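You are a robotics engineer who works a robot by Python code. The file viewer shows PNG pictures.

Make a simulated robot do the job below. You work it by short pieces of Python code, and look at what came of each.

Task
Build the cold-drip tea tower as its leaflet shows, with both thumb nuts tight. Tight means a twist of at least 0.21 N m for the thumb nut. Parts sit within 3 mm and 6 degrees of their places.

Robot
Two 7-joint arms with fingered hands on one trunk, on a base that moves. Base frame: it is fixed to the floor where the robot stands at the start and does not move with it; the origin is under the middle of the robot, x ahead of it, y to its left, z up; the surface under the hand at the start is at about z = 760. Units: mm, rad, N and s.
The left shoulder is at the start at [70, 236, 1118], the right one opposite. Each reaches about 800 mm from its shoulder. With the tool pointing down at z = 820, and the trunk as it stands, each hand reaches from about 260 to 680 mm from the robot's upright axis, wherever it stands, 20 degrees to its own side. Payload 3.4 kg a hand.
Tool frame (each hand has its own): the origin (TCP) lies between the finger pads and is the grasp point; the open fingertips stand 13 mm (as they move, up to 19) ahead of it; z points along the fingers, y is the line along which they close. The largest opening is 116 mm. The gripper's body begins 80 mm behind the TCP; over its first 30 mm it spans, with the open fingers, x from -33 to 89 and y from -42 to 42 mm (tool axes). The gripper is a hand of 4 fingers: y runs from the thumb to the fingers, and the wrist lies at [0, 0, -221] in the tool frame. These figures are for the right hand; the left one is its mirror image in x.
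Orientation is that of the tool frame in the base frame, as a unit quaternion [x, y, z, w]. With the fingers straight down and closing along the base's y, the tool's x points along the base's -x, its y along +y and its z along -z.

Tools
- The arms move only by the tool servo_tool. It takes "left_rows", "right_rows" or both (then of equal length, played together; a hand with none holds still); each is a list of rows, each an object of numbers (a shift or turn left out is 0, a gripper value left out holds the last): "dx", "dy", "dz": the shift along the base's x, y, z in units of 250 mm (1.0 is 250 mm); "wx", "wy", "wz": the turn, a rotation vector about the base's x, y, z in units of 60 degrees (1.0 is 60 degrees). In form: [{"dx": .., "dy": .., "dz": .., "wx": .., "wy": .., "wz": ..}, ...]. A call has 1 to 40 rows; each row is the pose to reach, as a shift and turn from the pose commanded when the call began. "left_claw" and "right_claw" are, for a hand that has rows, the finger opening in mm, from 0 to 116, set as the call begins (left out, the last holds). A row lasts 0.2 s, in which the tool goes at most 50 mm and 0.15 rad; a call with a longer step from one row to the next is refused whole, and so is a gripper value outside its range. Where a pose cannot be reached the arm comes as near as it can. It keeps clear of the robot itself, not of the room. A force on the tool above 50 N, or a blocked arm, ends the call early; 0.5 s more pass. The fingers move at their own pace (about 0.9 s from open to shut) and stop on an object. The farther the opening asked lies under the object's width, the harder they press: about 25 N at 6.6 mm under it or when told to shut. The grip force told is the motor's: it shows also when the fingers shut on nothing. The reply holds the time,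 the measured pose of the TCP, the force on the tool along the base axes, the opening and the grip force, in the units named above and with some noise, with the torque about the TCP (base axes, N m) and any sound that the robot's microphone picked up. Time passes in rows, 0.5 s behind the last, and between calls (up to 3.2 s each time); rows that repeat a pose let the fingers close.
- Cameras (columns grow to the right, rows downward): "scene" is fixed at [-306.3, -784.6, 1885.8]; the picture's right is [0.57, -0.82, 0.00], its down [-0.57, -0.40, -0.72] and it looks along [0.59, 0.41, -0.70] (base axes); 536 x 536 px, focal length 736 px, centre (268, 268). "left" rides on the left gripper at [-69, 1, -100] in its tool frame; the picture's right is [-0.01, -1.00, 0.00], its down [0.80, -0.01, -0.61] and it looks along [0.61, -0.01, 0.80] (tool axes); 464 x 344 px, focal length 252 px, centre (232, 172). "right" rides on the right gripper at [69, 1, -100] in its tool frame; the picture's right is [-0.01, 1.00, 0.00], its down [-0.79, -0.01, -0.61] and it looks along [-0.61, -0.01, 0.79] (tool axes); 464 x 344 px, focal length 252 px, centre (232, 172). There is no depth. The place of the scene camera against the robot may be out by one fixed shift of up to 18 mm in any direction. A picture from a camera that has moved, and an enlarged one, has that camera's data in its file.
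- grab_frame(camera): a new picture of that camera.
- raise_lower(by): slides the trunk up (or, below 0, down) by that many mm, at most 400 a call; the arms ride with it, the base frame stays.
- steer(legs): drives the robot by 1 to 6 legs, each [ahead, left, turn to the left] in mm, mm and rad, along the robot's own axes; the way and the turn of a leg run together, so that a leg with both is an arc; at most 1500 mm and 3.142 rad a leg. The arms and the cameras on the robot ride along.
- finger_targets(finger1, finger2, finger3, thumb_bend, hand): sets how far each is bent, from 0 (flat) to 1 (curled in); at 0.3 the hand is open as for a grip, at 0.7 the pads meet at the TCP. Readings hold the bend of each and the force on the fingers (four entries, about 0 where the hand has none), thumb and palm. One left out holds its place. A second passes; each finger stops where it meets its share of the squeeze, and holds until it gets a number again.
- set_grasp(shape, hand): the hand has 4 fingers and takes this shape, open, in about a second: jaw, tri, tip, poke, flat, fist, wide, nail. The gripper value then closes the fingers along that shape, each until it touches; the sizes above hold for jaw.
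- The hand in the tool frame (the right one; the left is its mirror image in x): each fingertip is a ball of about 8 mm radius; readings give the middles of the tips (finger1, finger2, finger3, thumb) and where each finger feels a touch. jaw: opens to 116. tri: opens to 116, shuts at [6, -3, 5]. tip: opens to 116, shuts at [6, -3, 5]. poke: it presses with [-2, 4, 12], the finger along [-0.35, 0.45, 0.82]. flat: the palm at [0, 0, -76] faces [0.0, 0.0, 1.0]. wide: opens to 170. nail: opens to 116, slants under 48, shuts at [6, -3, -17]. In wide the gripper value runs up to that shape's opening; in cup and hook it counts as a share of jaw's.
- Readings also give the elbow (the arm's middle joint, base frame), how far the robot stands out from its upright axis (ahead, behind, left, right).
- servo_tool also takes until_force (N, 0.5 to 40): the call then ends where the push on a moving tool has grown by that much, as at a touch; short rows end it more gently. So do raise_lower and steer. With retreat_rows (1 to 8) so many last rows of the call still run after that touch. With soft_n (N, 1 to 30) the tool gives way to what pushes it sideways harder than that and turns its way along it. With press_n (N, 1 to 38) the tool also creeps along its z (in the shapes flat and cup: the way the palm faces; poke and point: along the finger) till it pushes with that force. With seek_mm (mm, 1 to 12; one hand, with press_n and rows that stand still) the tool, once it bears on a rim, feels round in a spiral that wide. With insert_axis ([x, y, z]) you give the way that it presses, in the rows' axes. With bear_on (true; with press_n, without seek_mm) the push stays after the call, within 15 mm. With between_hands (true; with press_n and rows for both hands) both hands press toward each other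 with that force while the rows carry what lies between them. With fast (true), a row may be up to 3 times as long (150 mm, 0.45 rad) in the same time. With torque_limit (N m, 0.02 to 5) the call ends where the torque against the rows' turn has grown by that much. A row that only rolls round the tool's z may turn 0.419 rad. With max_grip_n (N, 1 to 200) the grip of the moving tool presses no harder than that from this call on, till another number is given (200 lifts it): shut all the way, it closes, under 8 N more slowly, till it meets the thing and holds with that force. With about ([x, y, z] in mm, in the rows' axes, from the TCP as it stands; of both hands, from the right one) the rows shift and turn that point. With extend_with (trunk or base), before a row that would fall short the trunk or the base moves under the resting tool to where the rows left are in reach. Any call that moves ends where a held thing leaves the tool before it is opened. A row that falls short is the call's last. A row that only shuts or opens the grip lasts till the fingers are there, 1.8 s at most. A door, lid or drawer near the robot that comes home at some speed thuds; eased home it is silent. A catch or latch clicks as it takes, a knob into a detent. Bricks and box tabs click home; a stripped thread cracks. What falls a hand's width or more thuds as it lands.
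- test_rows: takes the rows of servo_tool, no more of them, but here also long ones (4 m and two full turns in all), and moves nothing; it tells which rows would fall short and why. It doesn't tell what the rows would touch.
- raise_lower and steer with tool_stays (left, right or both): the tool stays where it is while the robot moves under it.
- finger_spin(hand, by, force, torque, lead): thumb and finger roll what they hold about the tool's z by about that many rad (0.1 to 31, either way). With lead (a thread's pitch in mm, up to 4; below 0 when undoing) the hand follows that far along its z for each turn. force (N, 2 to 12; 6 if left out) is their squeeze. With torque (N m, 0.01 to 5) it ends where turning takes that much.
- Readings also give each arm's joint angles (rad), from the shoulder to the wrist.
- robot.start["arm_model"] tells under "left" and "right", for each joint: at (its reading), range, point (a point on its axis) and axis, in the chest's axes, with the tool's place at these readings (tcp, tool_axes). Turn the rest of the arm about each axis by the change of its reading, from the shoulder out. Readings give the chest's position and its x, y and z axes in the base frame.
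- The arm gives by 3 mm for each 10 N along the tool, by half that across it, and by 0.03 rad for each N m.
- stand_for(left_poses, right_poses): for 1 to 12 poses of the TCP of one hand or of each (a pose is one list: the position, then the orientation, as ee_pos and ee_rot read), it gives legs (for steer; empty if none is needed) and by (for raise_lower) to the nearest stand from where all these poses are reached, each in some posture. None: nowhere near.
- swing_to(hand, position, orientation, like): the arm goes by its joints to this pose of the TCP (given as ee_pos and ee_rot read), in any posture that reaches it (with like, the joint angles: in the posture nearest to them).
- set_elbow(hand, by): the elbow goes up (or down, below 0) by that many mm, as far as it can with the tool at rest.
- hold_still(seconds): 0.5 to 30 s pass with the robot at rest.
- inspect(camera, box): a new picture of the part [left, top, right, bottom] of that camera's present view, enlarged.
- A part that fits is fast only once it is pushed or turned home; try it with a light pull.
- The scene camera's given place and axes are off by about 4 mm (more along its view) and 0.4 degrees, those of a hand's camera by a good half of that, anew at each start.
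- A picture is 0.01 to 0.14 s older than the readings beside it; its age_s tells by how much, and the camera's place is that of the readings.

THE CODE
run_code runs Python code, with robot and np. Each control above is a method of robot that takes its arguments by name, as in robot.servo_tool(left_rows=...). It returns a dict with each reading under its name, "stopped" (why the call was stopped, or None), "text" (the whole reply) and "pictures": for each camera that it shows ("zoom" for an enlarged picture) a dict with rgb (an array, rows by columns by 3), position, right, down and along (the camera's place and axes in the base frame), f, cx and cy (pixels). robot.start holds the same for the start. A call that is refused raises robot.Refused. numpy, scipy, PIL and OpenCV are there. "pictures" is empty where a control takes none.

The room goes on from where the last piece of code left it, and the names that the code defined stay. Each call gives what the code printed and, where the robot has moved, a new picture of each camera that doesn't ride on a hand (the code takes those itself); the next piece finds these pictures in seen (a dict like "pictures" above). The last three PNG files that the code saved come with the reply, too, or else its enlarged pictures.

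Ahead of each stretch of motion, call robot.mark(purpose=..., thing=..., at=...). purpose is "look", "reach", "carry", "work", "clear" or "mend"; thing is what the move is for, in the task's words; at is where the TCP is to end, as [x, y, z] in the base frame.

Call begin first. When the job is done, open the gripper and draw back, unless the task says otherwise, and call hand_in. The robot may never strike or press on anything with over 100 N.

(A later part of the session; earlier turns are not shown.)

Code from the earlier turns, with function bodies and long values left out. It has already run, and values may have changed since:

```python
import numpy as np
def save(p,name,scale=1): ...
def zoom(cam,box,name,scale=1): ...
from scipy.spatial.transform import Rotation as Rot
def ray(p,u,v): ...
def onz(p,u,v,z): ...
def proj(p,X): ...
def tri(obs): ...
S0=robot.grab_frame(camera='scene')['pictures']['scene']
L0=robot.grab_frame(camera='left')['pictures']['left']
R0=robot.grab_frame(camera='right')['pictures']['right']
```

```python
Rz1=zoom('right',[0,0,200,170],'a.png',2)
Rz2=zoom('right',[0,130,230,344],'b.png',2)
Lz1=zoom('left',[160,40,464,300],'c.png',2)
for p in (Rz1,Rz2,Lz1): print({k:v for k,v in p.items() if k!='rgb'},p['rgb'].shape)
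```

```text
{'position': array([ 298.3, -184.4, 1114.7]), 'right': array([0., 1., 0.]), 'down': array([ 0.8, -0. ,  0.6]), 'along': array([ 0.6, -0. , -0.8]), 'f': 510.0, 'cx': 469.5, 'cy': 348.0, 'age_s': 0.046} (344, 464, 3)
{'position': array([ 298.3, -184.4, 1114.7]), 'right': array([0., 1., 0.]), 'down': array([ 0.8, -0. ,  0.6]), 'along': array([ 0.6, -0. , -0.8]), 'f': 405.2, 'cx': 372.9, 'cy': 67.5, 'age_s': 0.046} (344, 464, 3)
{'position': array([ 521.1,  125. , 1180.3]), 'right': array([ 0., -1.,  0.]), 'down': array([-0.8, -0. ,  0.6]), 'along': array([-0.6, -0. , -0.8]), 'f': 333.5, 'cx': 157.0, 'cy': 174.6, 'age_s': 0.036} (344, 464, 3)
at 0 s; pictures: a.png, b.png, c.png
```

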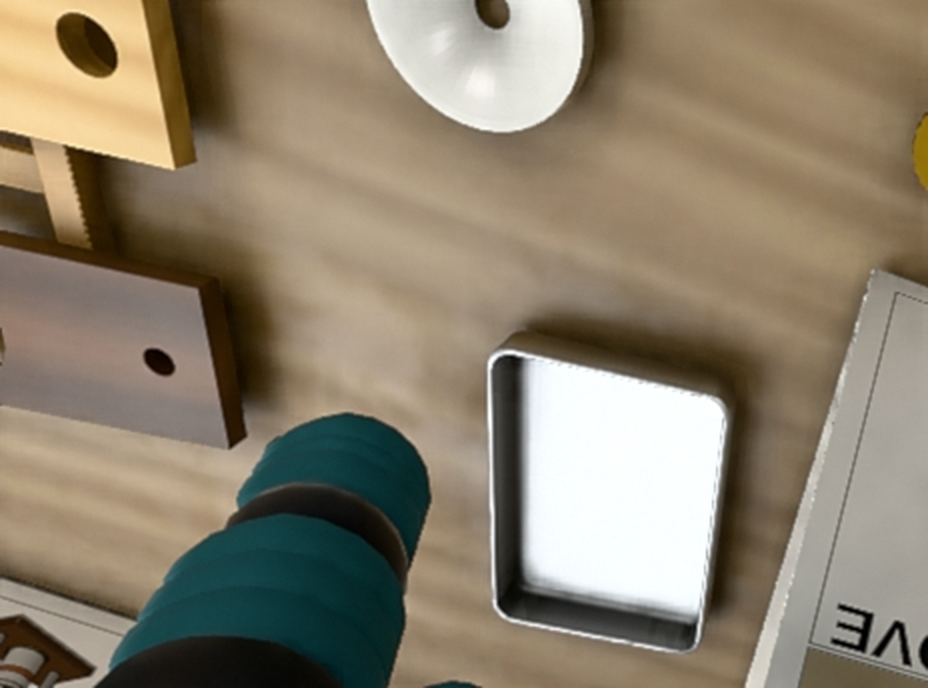

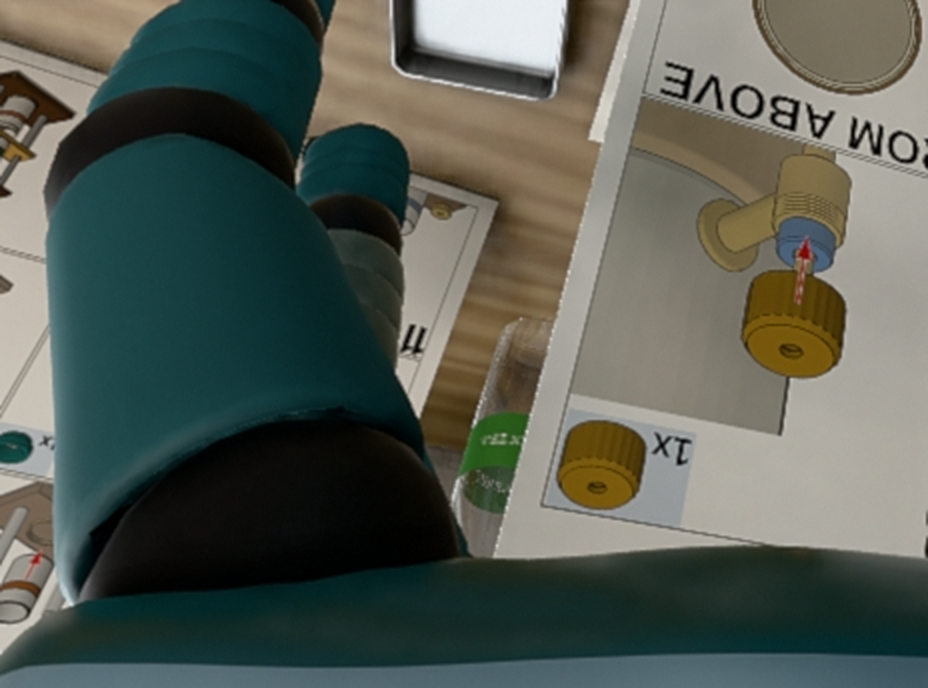

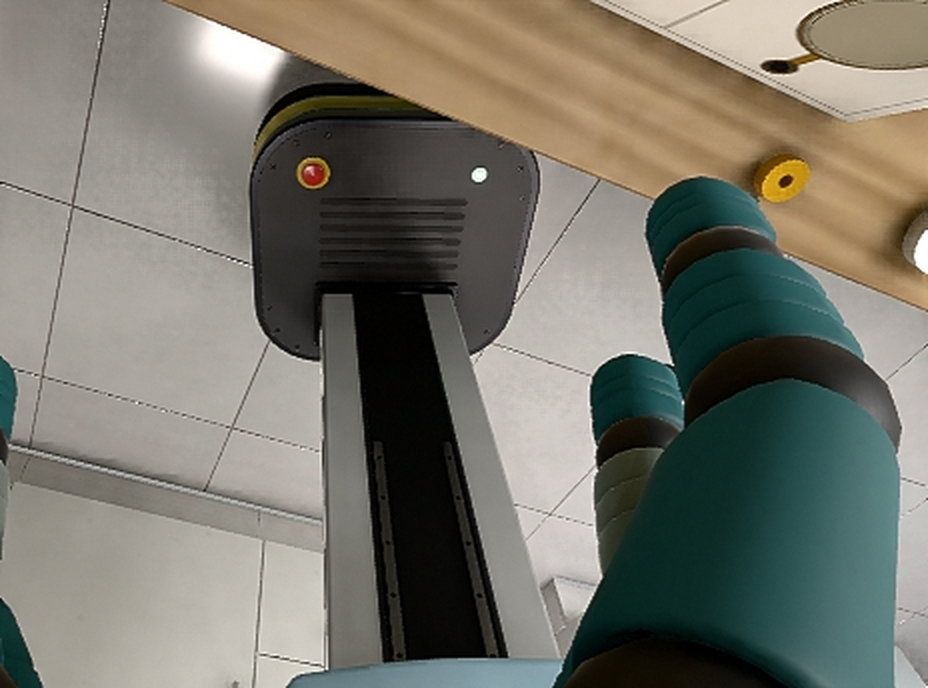

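```python
st=robot.start
def tips(r,h):
    R=Rot.from_quat(r[h+'_ee_rot']); return np.array(r[h+'_ee_pos'])+R.apply(np.array(r[h+'_fingertips']))
for h in ('left','right'):
    T=tips(st,h); print(T); print(proj(S0,T))
def zs(box,u,v,W=1072): return box[0]+u/W*(box[2]-box[0]), box[1]+v/W*(box[3]-box[1])
for q in [(312,440),(385,392),(588,565),(658,512)]: print(np.array(zs([20,70,220,270],*q)))
# shared points scene / right
bc=[220,330,430,536]
pc=robot.inspect(camera='scene',box=bc)['pictures']['zoom']
for n,a,b in [('lighthole',(455,537),(87,44)),('darkhole',(637,394),(159,361)),('darkcorner',(657,324),(228,447)),('lightcorner',(478,462),(176,168)),('darkc2',(548,410),(201,287))]:
    X,res=tri([(pc,a[0]/2,a[1]/2),(Rz1,b[0]/2,b[1]/2)]); print(n,X,res)
# robot column
for u,v,z in [(325,295,300),(455,293,300),(320,120,300),(250,180,300),(540,170,300)]: print(onz(Lz1,u/2,v/2,z))
print(onz(L0,80,0,760),onz(L0,464,156,760),onz(R0,264,0,760),onz(R0,464,90,760))
```

```text
[[ 473.6  190.3 1075. ]
 [ 436.3  190.5 1074.5]
 [ 435.8   56.9 1074.1]
 [ 474.5   57.7 1074.2]]
[[ 85.7 135.9]
 [ 71.6 145.3]
 [123.3 169.7]
 [137.3 159.3]]
[[ 348.8 -119.6 1010.5]
 [ 387.3 -119.9 1010.6]
 [ 387.  -251.7 1010.6]
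 [ 349.2 -252.3 1011.2]]
[[169.3 259.9]
 [183.8 247.5]
 [244.3 278.1]
 [231.  291.3]]
[ 78.2 152.1]
[ 91.8 143.1]
[129.7 175.4]
[142.8 165.5]
lighthole [ 328.2 -426.   774.8] [np.float64(3.6078923355796833), np.float64(3.607892335579589)]
darkhole [ 417.1 -447.7  774.2] [np.float64(2.226096276214598), np.float64(2.226096276214334)]
darkcorner [ 447.9 -438.   773.8] [np.float64(2.117342954819339), np.float64(2.117342954819481)]
lightcorner [ 359.7 -416.   773.7] [np.float64(3.1826792033426403), np.float64(3.182679203342604)]
darkc2 [ 394.1 -424.5  772.2] [np.float64(2.490530206959704), np.float64(2.490530206959652)]
[-45.4 101.6 300. ]
[ -39.7 -101.3  300. ]
[227.4 113.7 300. ]
[143.2 209.8 300. ]
[ 161.8 -190.7  300. ]
[496.2 334.2 760. ] [ 244.6 -342.9  760. ] [ 318.1 -146.6  760. ] [426.5 145.2 760. ]
at 0 s; pictures: 023_zoom.png
```

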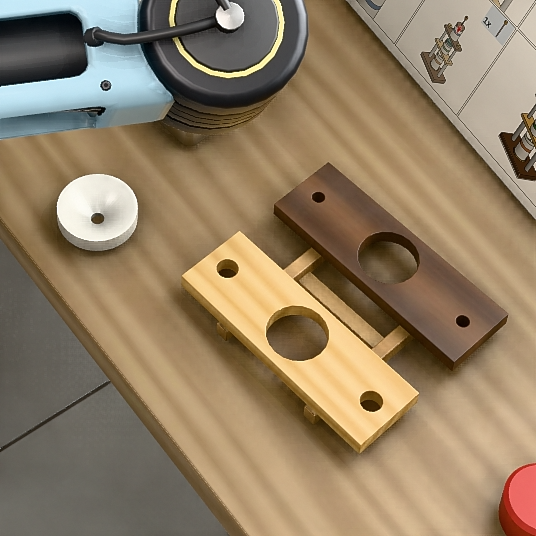

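```python
Z1=zoom('scene',[160,220,260,320],'a.png',2)
Z2=zoom('scene',[60,110,160,210],'b.png',2)
Z3=zoom('scene',[280,80,400,200],'c.png',2)
```

```text
at 0 s; pictures: a.png, b.png, c.png
```

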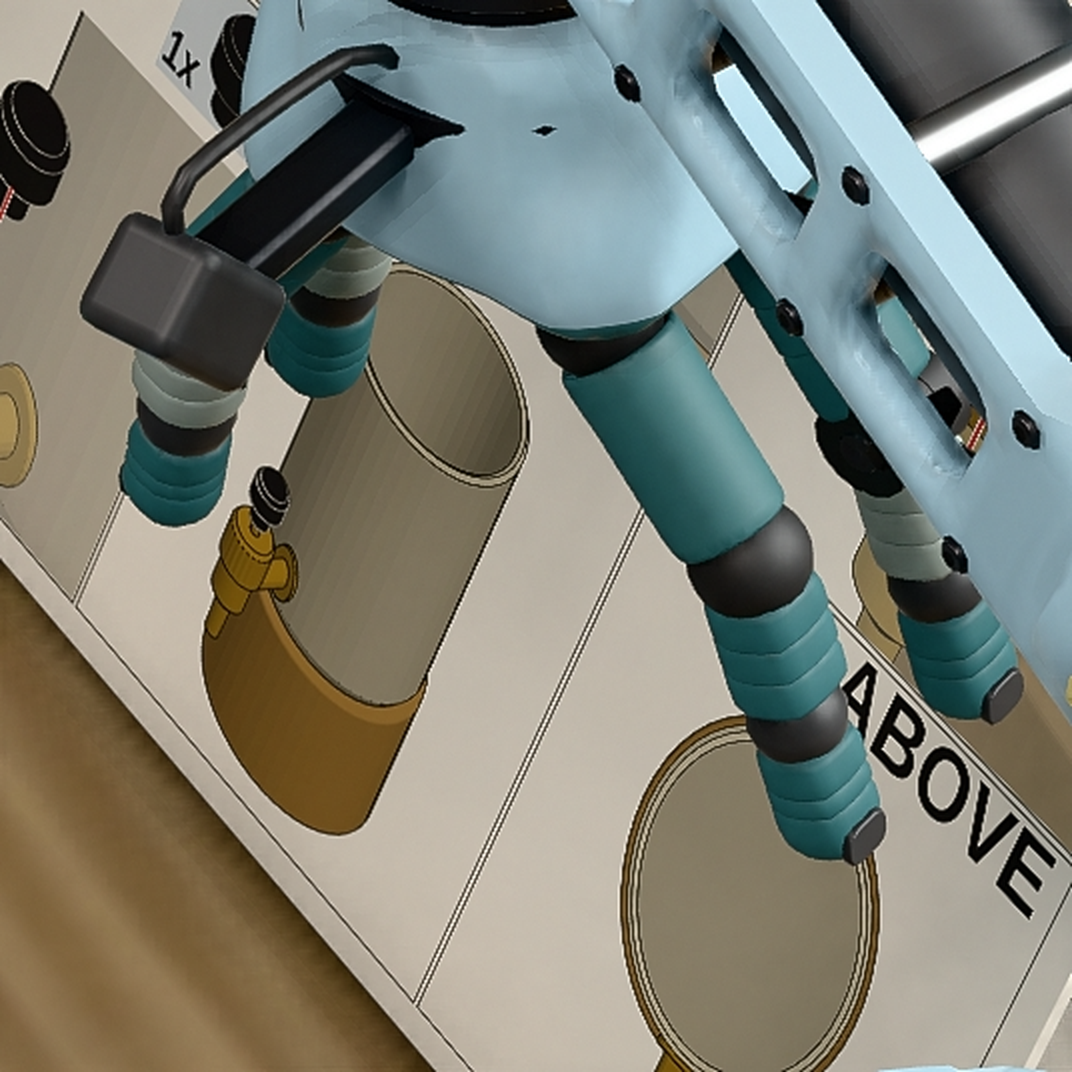

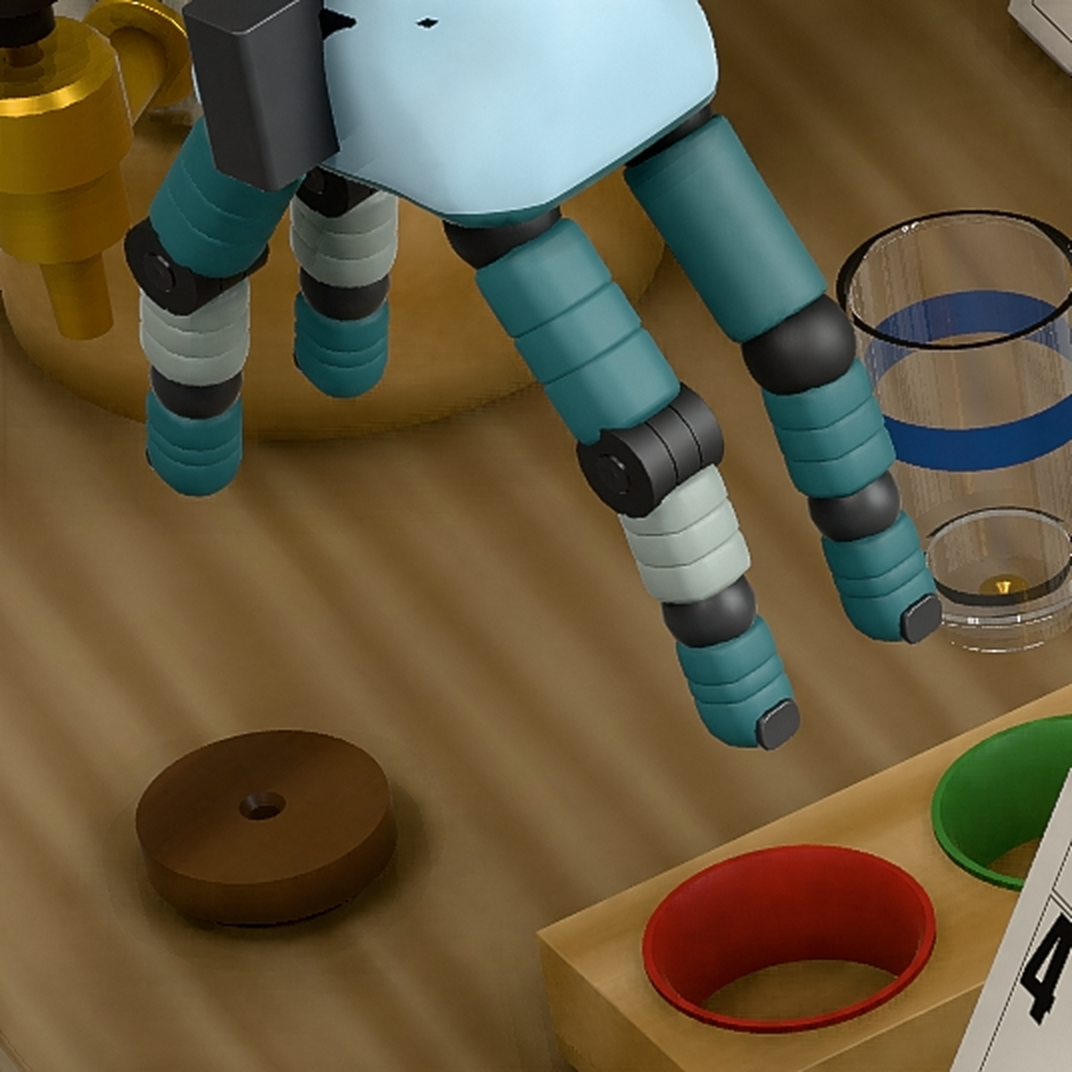

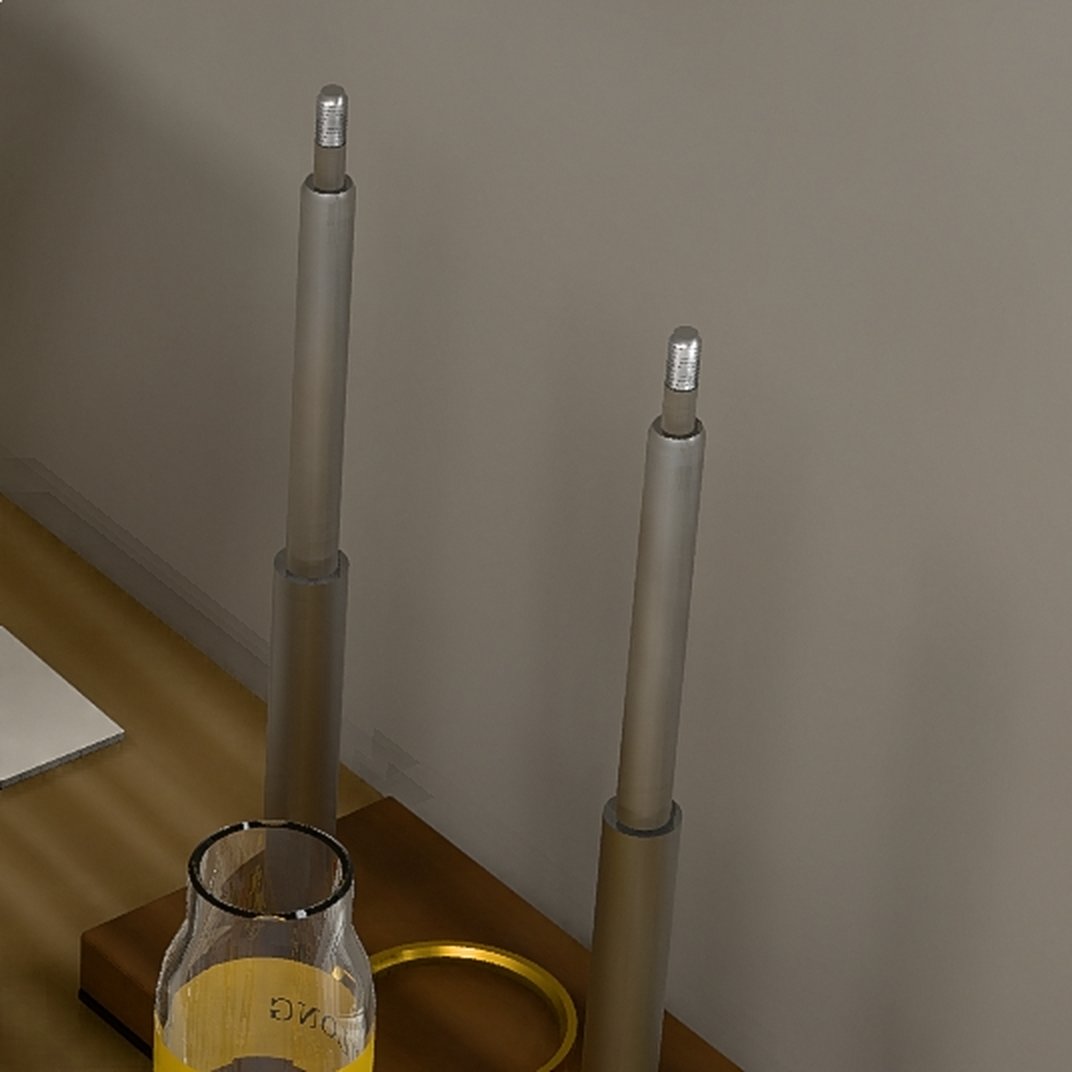

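```python
from scipy.optimize import least_squares
TL=tips(st,'left');TR=tips(st,'right')
cal=[(Z2,342/2,352/2,TL[0]),(Z2,195/2,450/2,TL[1]),(Z2,745/2,700/2,TL[2]),(Z2,888/2,595/2,TL[3]),
     (Z1,173/2,475/2,TR[0]),(Z1,318/2,350/2,TR[1]),(Z1,965/2,668/2,TR[2]),(Z1,828/2,808/2,TR[3])]
shared=[((455,537),(87,44)),((637,394),(159,361)),((657,324),(228,447)),((478,462),(176,168)),((548,410),(201,287))]
def corr(p,x):
    q=dict(p); R=Rot.from_rotvec(x[3:6]); q['position']=np.array(p['position'])+x[:3]
    for k in ('right','down','along'): q[k]=R.apply(p[k])
    return q
def f(x):
    e=[]
    for p,u,v,X in cal:
        o,d=ray(corr(p,x),u,v); e+=list(np.cross(X-o,d)/1.0)
    for a,b in shared:
        X,res=tri([(corr(pc,x),a[0]/2,a[1]/2),(Rz1,b[0]/2,b[1]/2)]); e.append(res[0]/2)
    e+=list(x[:3]/10)+list(x[3:]/0.004)
    return e
sol=least_squares(f,np.zeros(6),x_scale=[1,1,1,.001,.001,.001]); SC=sol.x; print(SC[:3],np.degrees(SC[3:])*10,np.array(f(SC)))
def sc(p): return corr(p,SC)
for a,b in shared: print(tri([(sc(pc),a[0]/2,a[1]/2),(Rz1,b[0]/2,b[1]/2)]))
TH=np.radians(-20.4); RT=Rot.from_rotvec([0,0,TH])
def toT(X): return RT.inv().apply(X)
def frT(X): return RT.apply(X)
S=sc(S0)
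ba=[220,70,420,300]; Za=sc(robot.inspect(camera='scene',box=ba)['pictures']['zoom'])
Zb=sc(robot.inspect(camera='scene',box=[20,70,220,270])['pictures']['zoom'])
def P(p,u,v,z,s=2): return toT(onz(p,u/s,v/s,z))
def height(p,XY,u,v,s=2):
    o,d=ray(p,u/s,v/s); X=frT([XY[0],XY[1],0]); t=np.dot(X[:2]-o[:2],d[:2])/np.dot(d[:2],d[:2]); Y=o+d*t; return toT(Y)
print('base corners bottom',P(Za,392,570,760),P(Za,620,752,760))
print('base corners top',P(Za,392,537,782),P(Za,553,462,782),P(Za,620,722,782),P(Za,775,635,782))
print('ring',P(Za,590,580,786)); pr=P(Za,669,655,782); print('postR',pr, height(Za,pr,706,222),height(Za,pr,702,270),height(Za,pr,686,470))
print('orange',P(Za,610,908,760)); print(height(Za,P(Za,610,908,760),619,775))
print('red',P(Za,492,1005,760)); print(height(Za,P(Za,492,1005,760),500,761))
print('greenbot top',P(Za,838,735,905),'yellow top',P(Za,490,500,905))
print('green glass top',P(Za,806,662,835),'basket',P(Za,296,524,825))
print('wall',P(Za,290,250,760),P(Za,480,410,760),P(Za,910,750,760))
print('tower leaflet bl, br',P(S,350,313,760,1),P(S,486,476,760,1))
print('urn leaflet bl,br',P(S,136,243,760,1),P(R0,216,66,760,1))
print('bottle leaflet bl',P(S,155,111,760,1),'foot',P(Za,413,430,760))
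print('blue',P(Zb,716,515,760),height(Zb,P(Zb,716,515,760),695,353),'lid',P(Zb,345,617,775),'nut1',P(Zb,428,857,770),'nut2',P(R0,237,37,770,1))
print('funnel',P(sc(pc),195,412,778),'tray',P(R0,150,122,765,1))
print('shelves',P(sc(pc),455,537,782),P(sc(pc),743,802,782),P(sc(pc),637,394,782),P(sc(pc),925,642,782))
print('table left corner',P(S,8,141,760,1),P(S,160,90,760,1), 'right edge',P(S,486,536,760,1),P(S,536,497,760,1))
for y in (-0,):
    for nm,u,v in [('urn tl',184,126),('urn tr',303,233),('tower tl',422,197),('bottle tl',193,10),('bottle tr',281,77)]:
        print(nm,[P(S,u,v,z,1) for z in (960,1000,1040)])
```

```text
[-11.    0.9  12.7] [ 3.6  0.3 -1.6] [-0.6  0.5  0.1 -0.4  0.2 -0.1  0.6 -0.6 -0.1  0.1  0.5  0.6  0.1 -0.8 -0.5 -0.1  0.5  0.3  0.1  0.1  0.1 -0.  -0.2 -0.1  0.3  0.3  0.4  0.3  0.2 -1.1  0.1
  1.3  1.6  0.1 -0.7]
(array([ 324.9, -418.6,  782.5]), [np.float64(0.5244545341140383), np.float64(0.524454534113911)])
(array([ 412.4, -440.2,  782.6]), [np.float64(0.5017362339079445), np.float64(0.5017362339080432)])
(array([ 442.7, -430.6,  782.8]), [np.float64(0.8233269883819431), np.float64(0.8233269883820024)])
(array([ 355.8, -408.6,  782.2]), [np.float64(0.5184082268639321), np.float64(0.518408226863981)])
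(array([ 389.6, -417. ,  781.1]), [np.float64(0.36496676050312576), np.float64(0.36496676050316096)])
base corners bottom [839.3 315.2 760. ] [846.4 130.2 760. ]
base corners top [839.1 315.5 782. ] [949.3 318.6 782. ] [843.8 129.  782. ] [951.2 136.6 782. ]
ring [898.6 222.7 786. ]
postR [896.7 155.4 782. ] [ 895.9  156.2 1037.6] [ 896.   156.1 1011.9] [896.8 155.4 898. ]
orange [771.6  44.5 760. ]
[771.   45.1 845. ]
red [686.   25.1 760. ]
[684.6  26.2 911. ]
greenbot top [821.1 -40.4 905. ] yellow top [799.  183.9 905. ]
green glass top [903.7  65.7 835. ] basket [772.2 307.8 825. ]
wall [970.4 599.2 760. ] [965.1 403.9 760. ] [966.3  47.6 760. ]
tower leaflet bl, br [704.9 -86.2 760. ] [ 654.9 -513.8  760. ]
urn leaflet bl,br [440.3 366.7 760. ] [438.  -56.8 760. ]
bottle leaflet bl [746.1 837.9 760. ] foot [923.  410.3 760. ]
blue [616.2 606.6 760. ] [616.9 606.3 853. ] lid [428.9 616.7 775. ] nut1 [388.4 445.4 770. ] nut2 [394.4 -43.3 770. ]
funnel [ 408.3 -181.4  778. ] tray [ 547.8 -126.5  765. ]
shelves [ 451.2 -278.8  782. ] [ 467.1 -414.   782. ] [ 540.9 -268.3  782. ] [ 556.5 -403.4  782. ]
table left corner [348.  936.1 760. ] [813.4 930.9 760. ] right edge [ 574.6 -589.1  760. ] [ 694.3 -589.3  760. ]
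urn tl [array([634.6, 447.7, 960. ]), array([ 606.5,  392.6, 1000. ]), array([ 578.4,  337.5, 1040. ])]
urn tr [array([635.4,  -6.1, 960. ]), array([ 607.3,  -41.8, 1000. ]), array([ 579.1,  -77.6, 1040. ])]
tower tl [array([899. , -56.7, 960. ]), array([ 859.7,  -90.3, 1000. ]), array([ 820.3, -123.9, 1040. ])]
bottle tl [array([957.4, 952.4, 960. ]), array([ 915.5,  875.8, 1000. ]), array([ 873.7,  799.2, 1040. ])]
bottle tr [array([943.8, 498.4, 960. ]), array([ 902.5,  441.1, 1000. ]), array([ 861.3,  383.9, 1040. ])]
at 0 s; pictures: 027_zoom.png, 028_zoom.png
```

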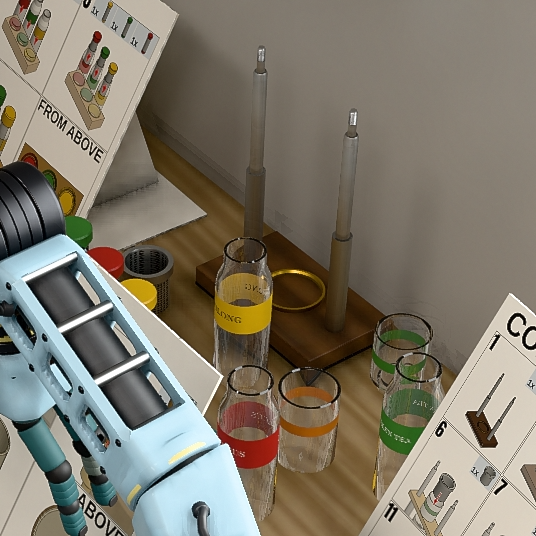

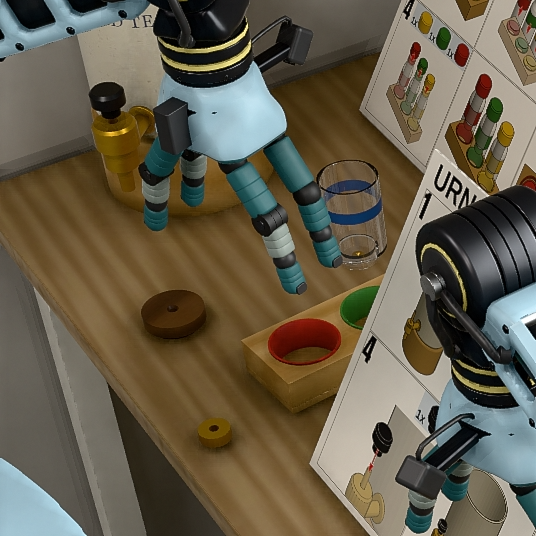

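```python
def onX(p,u,v,X,s=1):
    o,d=ray(p,u/s,v/s); o=toT(o); d=toT(d); return o+d*(X-o[0])/d[0]
for X in (970,1000): print('sill',onX(S,478,168,X),'window',onX(S,505,160,X))
last=dict(st)
def upd(r):
    global last
    last=r; return r
def show(r,hands=('left','right')):
    print('t',r.get('time'),'stopped',r.get('stopped'))
    for h in hands:
        if h+'_ee_pos' not in r: continue
        R=RT.inv()*Rot.from_quat(r[h+'_ee_rot']); M=R.as_matrix()
        print(h,'T',toT(r[h+'_ee_pos']),'yaw %.1f'%np.degrees(np.arctan2(-M[1,0],-M[0,0])),'tilt(mrad)',M[:2,2]*1000,'F',toT(r[h+'_wrist_force']),'Tq(Nmm)',toT(r[h+'_torque'])*1000,'w',r[h+'_grip_width'],'gf',r[h+'_gripper_force'])
        print('   elbow',toT(r[h+'_elbow']),'q(deg)',np.degrees(r[h+'_joint angles']),'ff',r[h+'_finger forces'])
    b=r['robot x, y, heading']; print('robot T',toT([b[0],b[1],0])[:2],'hd %.2f'%np.degrees(b[2]-TH),'chest',toT(r['chest position']))
    for l in r['text'].split('\n'):
        if not any(l.startswith(k) for k in ('time','left_','right_','trunk travel','robot x','stands out','chest')): print('  >>',l)
def arc(dx,dy,th):
    if abs(th)<1e-6: return [dx,dy,0.0]
    V=np.array([[np.sin(th),-(1-np.cos(th))],[1-np.cos(th),np.sin(th)]])/th
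    a=np.linalg.solve(V,[dx,dy]); return [float(a[0]),float(a[1]),float(th)]
goal=frT([220,222,0]); leg=arc(goal[0],goal[1],TH); print(leg)
robot.mark(purpose='reach',thing='orange-banded glass',at=[float(v) for v in frT([723,36,1145])])
r=upd(robot.raise_lower(by=130)); show(r)
r=upd(robot.steer(legs=[leg])); show(r)
L1=robot.grab_frame(camera='left')['pictures']['left']; R1=robot.grab_frame(camera='right')['pictures']['right']
save(L1,'l.png',2); save(R1,'r.png',2)
```

```text
sill [ 970.  -121.6 1041.3] window [ 970.  -175.8 1092.2]
sill [1000.   -99.8 1015.5] window [1000.  -155.6 1067.8]
[257.1922012086923, 180.48460417202128, -0.3560471674068432]
t 2.4 stopped None
left T [ 383.2  274.3 1209.3] yaw 20.4 tilt(mrad) [-2.6  1.2] F [-0.5 -0.7 -0.1] Tq(Nmm) [ -4.8 -44.5   0. ] w 116.0 gf 0.2
   elbow [ 157.6  447.3 1317.2] q(deg) [104.3  33.5 -75.3  93.4 -75.9 111.4 -25.9] ff [0.1, 0.1, 0.0, 0.0, 0.1, 0.1]
right T [ 409.   -44.9 1145.5] yaw 20.4 tilt(mrad) [0.5 4.4] F [-0.3  0.5 -0.1] Tq(Nmm) [31.6  1.1 40. ] w 115.9 gf 0.0
   elbow [ 393.1 -318.5 1233.9] q(deg) [ 80.7  52.  -55.9 124.2 -79.3 115.1 162.9] ff [0.0, 0.0, 0.0, 0.0, 0.0, 0.0]
robot T [ 0.6 -3.2] hd 20.74 chest [   3.3    0.8 1247.5]
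t 5.3 stopped None
left T [ 672.3  347.  1210.6] yaw 0.5 tilt(mrad) [0. 0.] F [ 0.4 -0.4 -0.3] Tq(Nmm) [-12.9   5.9   0. ] w 116.0 gf 0.0
   elbow [ 519.7  587.1 1316.8] q(deg) [104.4  33.6 -75.3  93.4 -75.8 111.4 -25.9] ff [0.0, 0.0, 0.0, 0.1, 0.0, 0.0]
right T [ 587.9   37.9 1146.2] yaw 0.4 tilt(mrad) [3.6 2.7] F [-0.5 -0.9  0.1] Tq(Nmm) [ -3.5   9.4 -10. ] w 115.9 gf 0.0
   elbow [ 483.8 -215.3 1234.3] q(deg) [ 80.7  52.1 -55.8 124.3 -79.2 115.1 162.9] ff [0.0, 0.0, 0.0, 0.0, 0.0, 0.1]
robot T [215.8 218.2] hd 0.52 chest [ 220.9  218.8 1247.2]
at 5 s; pictures: scene, l.png, r.png
```

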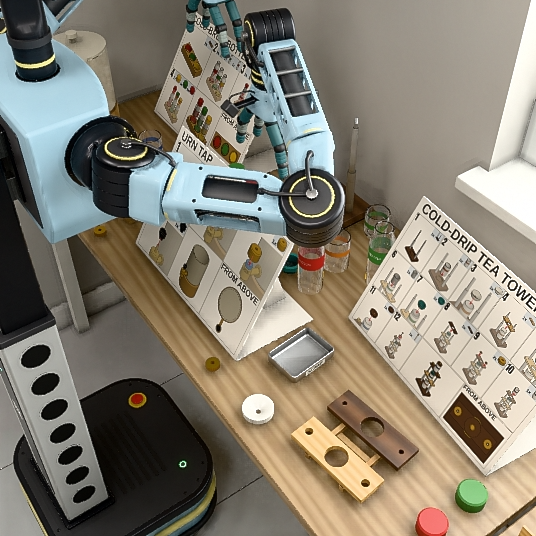

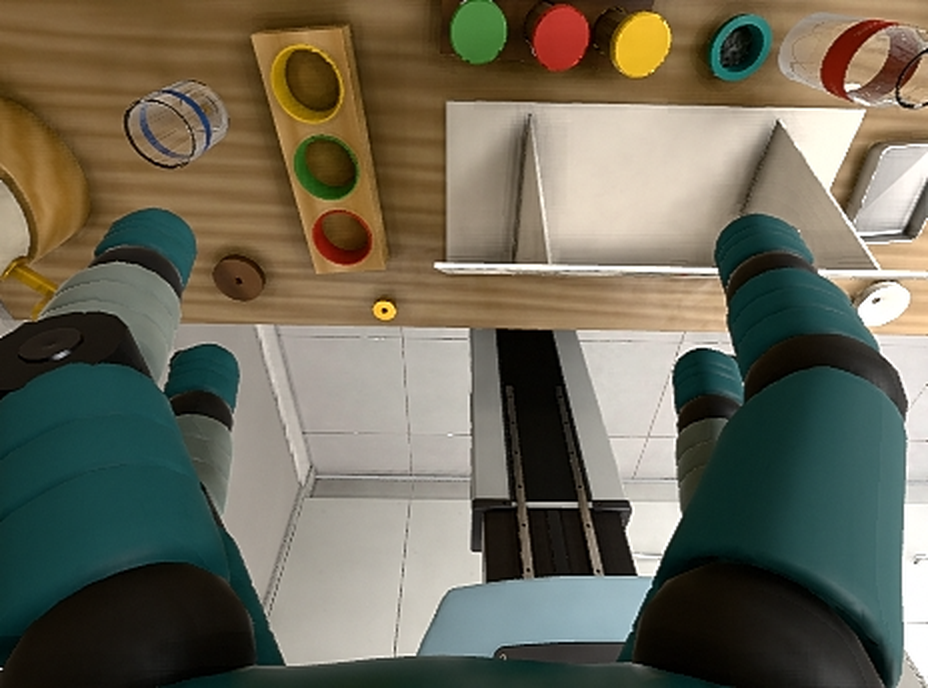

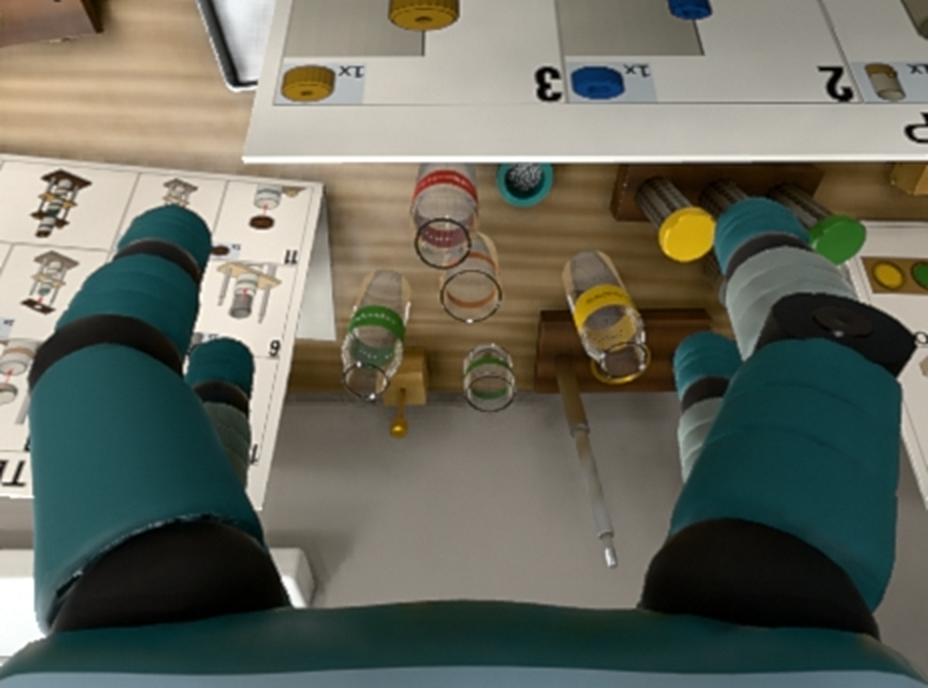

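```python
R1a=zoom('right',[160,70,300,230],'a.png',2)
R1b=zoom('right',[255,70,425,300],'b.png',2)
L1a=zoom('left',[200,0,464,100],'c.png',2)
L1b=robot.inspect(camera='left',box=[40,20,210,170])['pictures']['zoom']
S1=sc(seen['scene'])
```

```text
at 5 s; pictures: a.png, b.png, c.png
```

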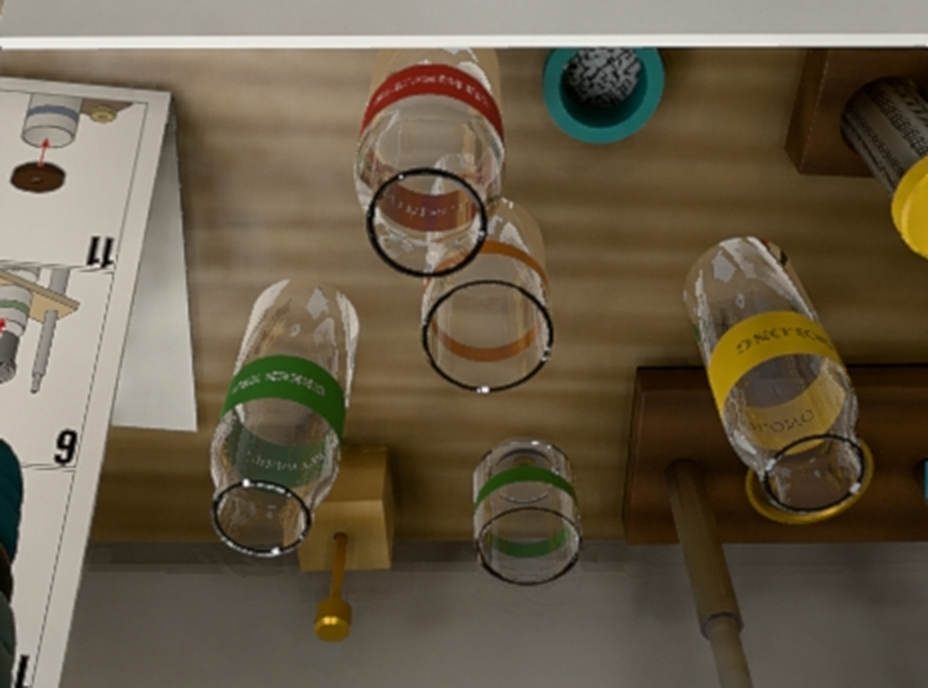

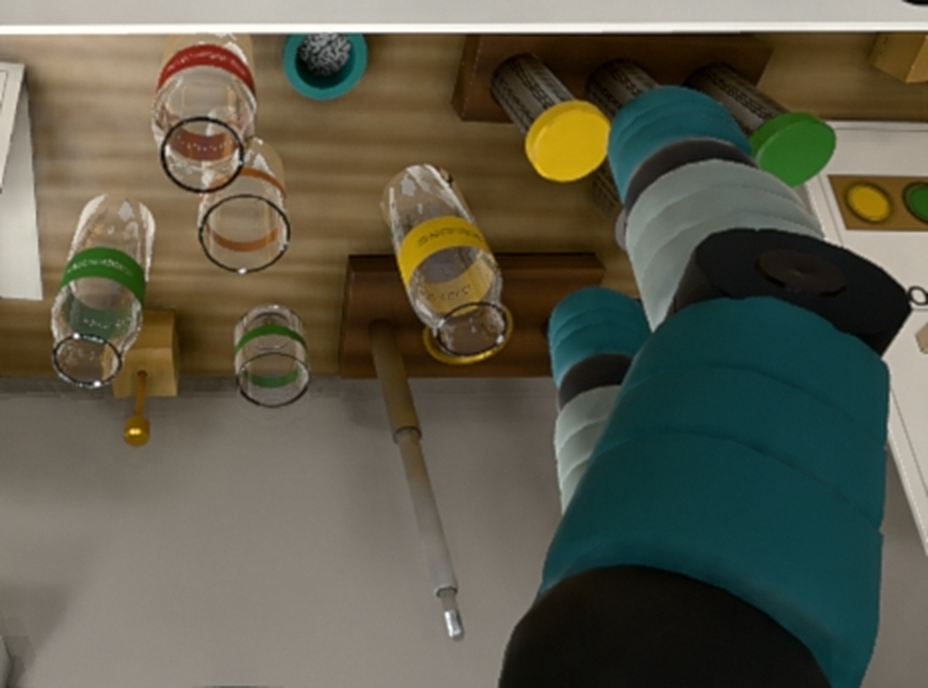

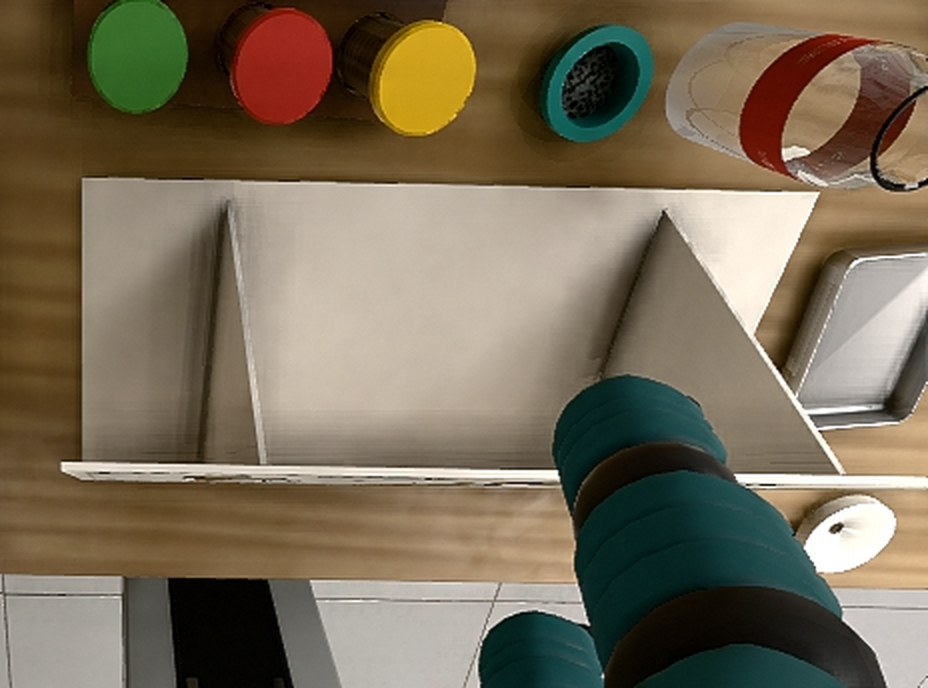

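```python
def T3(*obs):
    X,res=tri([(p,u/2,v/2) for p,u,v in obs]); return toT(X),np.round(res,1)
print('orange rim',T3((Za,619,775),(R1a,487,335)))
print('green rim',T3((Za,806,662),(R1a,528,545)))
print('red rim',T3((Za,500,761),(R1a,427,222)))
print('gbottle rim',T3((Za,838,735),(R1a,262,517)))
print('yellow rim',T3((Za,490,500),(R1a,814,473)))
print('postR tip',T3((sc(Z3),686,332),(R1b,456,634)))
print('postR sh2',T3((sc(Z3),677,430),(R1b,446,591)))
print('postR sh1',T3((sc(Z3),643,817),(R1b,406,435)))
print('teal',T3((R1a,604,85),(L1a,597,83)))
print('yellow infuser',T3((R1b,567,142),(L1a,427,78)))
print('green infuser',T3((R1b,795,149),(L1a,137,56)))
print('urn tr',T3((R1,243,161),(S,303*2,233*2)))
print('urn tl',T3((L1a,62,463),(S,184*2,126*2)))
print('tower tl',T3((R1,262,510),(S,422*2,197*2)))
print('needle block',P(R1a,340,538,810),P(R1a,333,622,870))
print('table edge L',P(L1,300,325,760),P(L1,900,335,760))
print('table back',P(R1a,100,545,760),P(R1a,600,543,760))
print('sill',T3((R1,300,550),(S,455*2,179*2)))
print('nut1',P(L1,385,310,770),'lid',P(L1,239,280,775),'blue',P(L1,163,130,853))
```

```text
orange rim (array([768.4,  43.4, 846.6]), array([1.1, 1.1]))
green rim (array([903.3,  66. , 834. ]), array([0.9, 0.9]))
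red rim (array([680.6,  21.9, 915.9]), array([0.5, 0.5]))
gbottle rim (array([812.1, -48.6, 914.7]), array([0.6, 0.6]))
yellow rim (array([788. , 170.9, 917.1]), array([0.8, 0.8]))
postR tip (array([ 893.6,  152.8, 1039.4]), array([1.7, 1.7]))
postR sh2 (array([ 893.4,  152.8, 1013.6]), array([0.5, 0.5]))
postR sh1 (array([892.6, 151.7, 899.7]), array([0.6, 0.6]))
teal (array([681.2,  94.6, 780.7]), array([0.4, 0.4]))
yellow infuser (array([692.4, 213.6, 876.6]), array([0., 0.]))
green infuser (array([697.7, 337.2, 875.2]), array([0.4, 0.4]))
urn tr (array([ 590.7,  -60.8, 1021. ]), array([1.5, 1.5]))
urn tl (array([ 588.4,  362.1, 1024.3]), array([2.6, 2.6]))
tower tl (array([ 836.5, -110.6, 1025.7]), array([1.5, 1.5]))
needle block [918.9 -34.7 810. ] [920.7 -32.7 870. ]
table edge L [347.5 560.3 760. ] [ 344.6 -252.5  760. ]
table back [ 970.  -189.1  760. ] [969.4 115.  760. ]
sill (array([ 929.1, -103.4, 1012.5]), array([7.4, 7.4]))
nut1 [380.2 443.1 770. ] lid [424.4 616.9 775. ] blue [618.7 605.7 853. ]
at 5 s; pictures: none, as the robot has not moved
```

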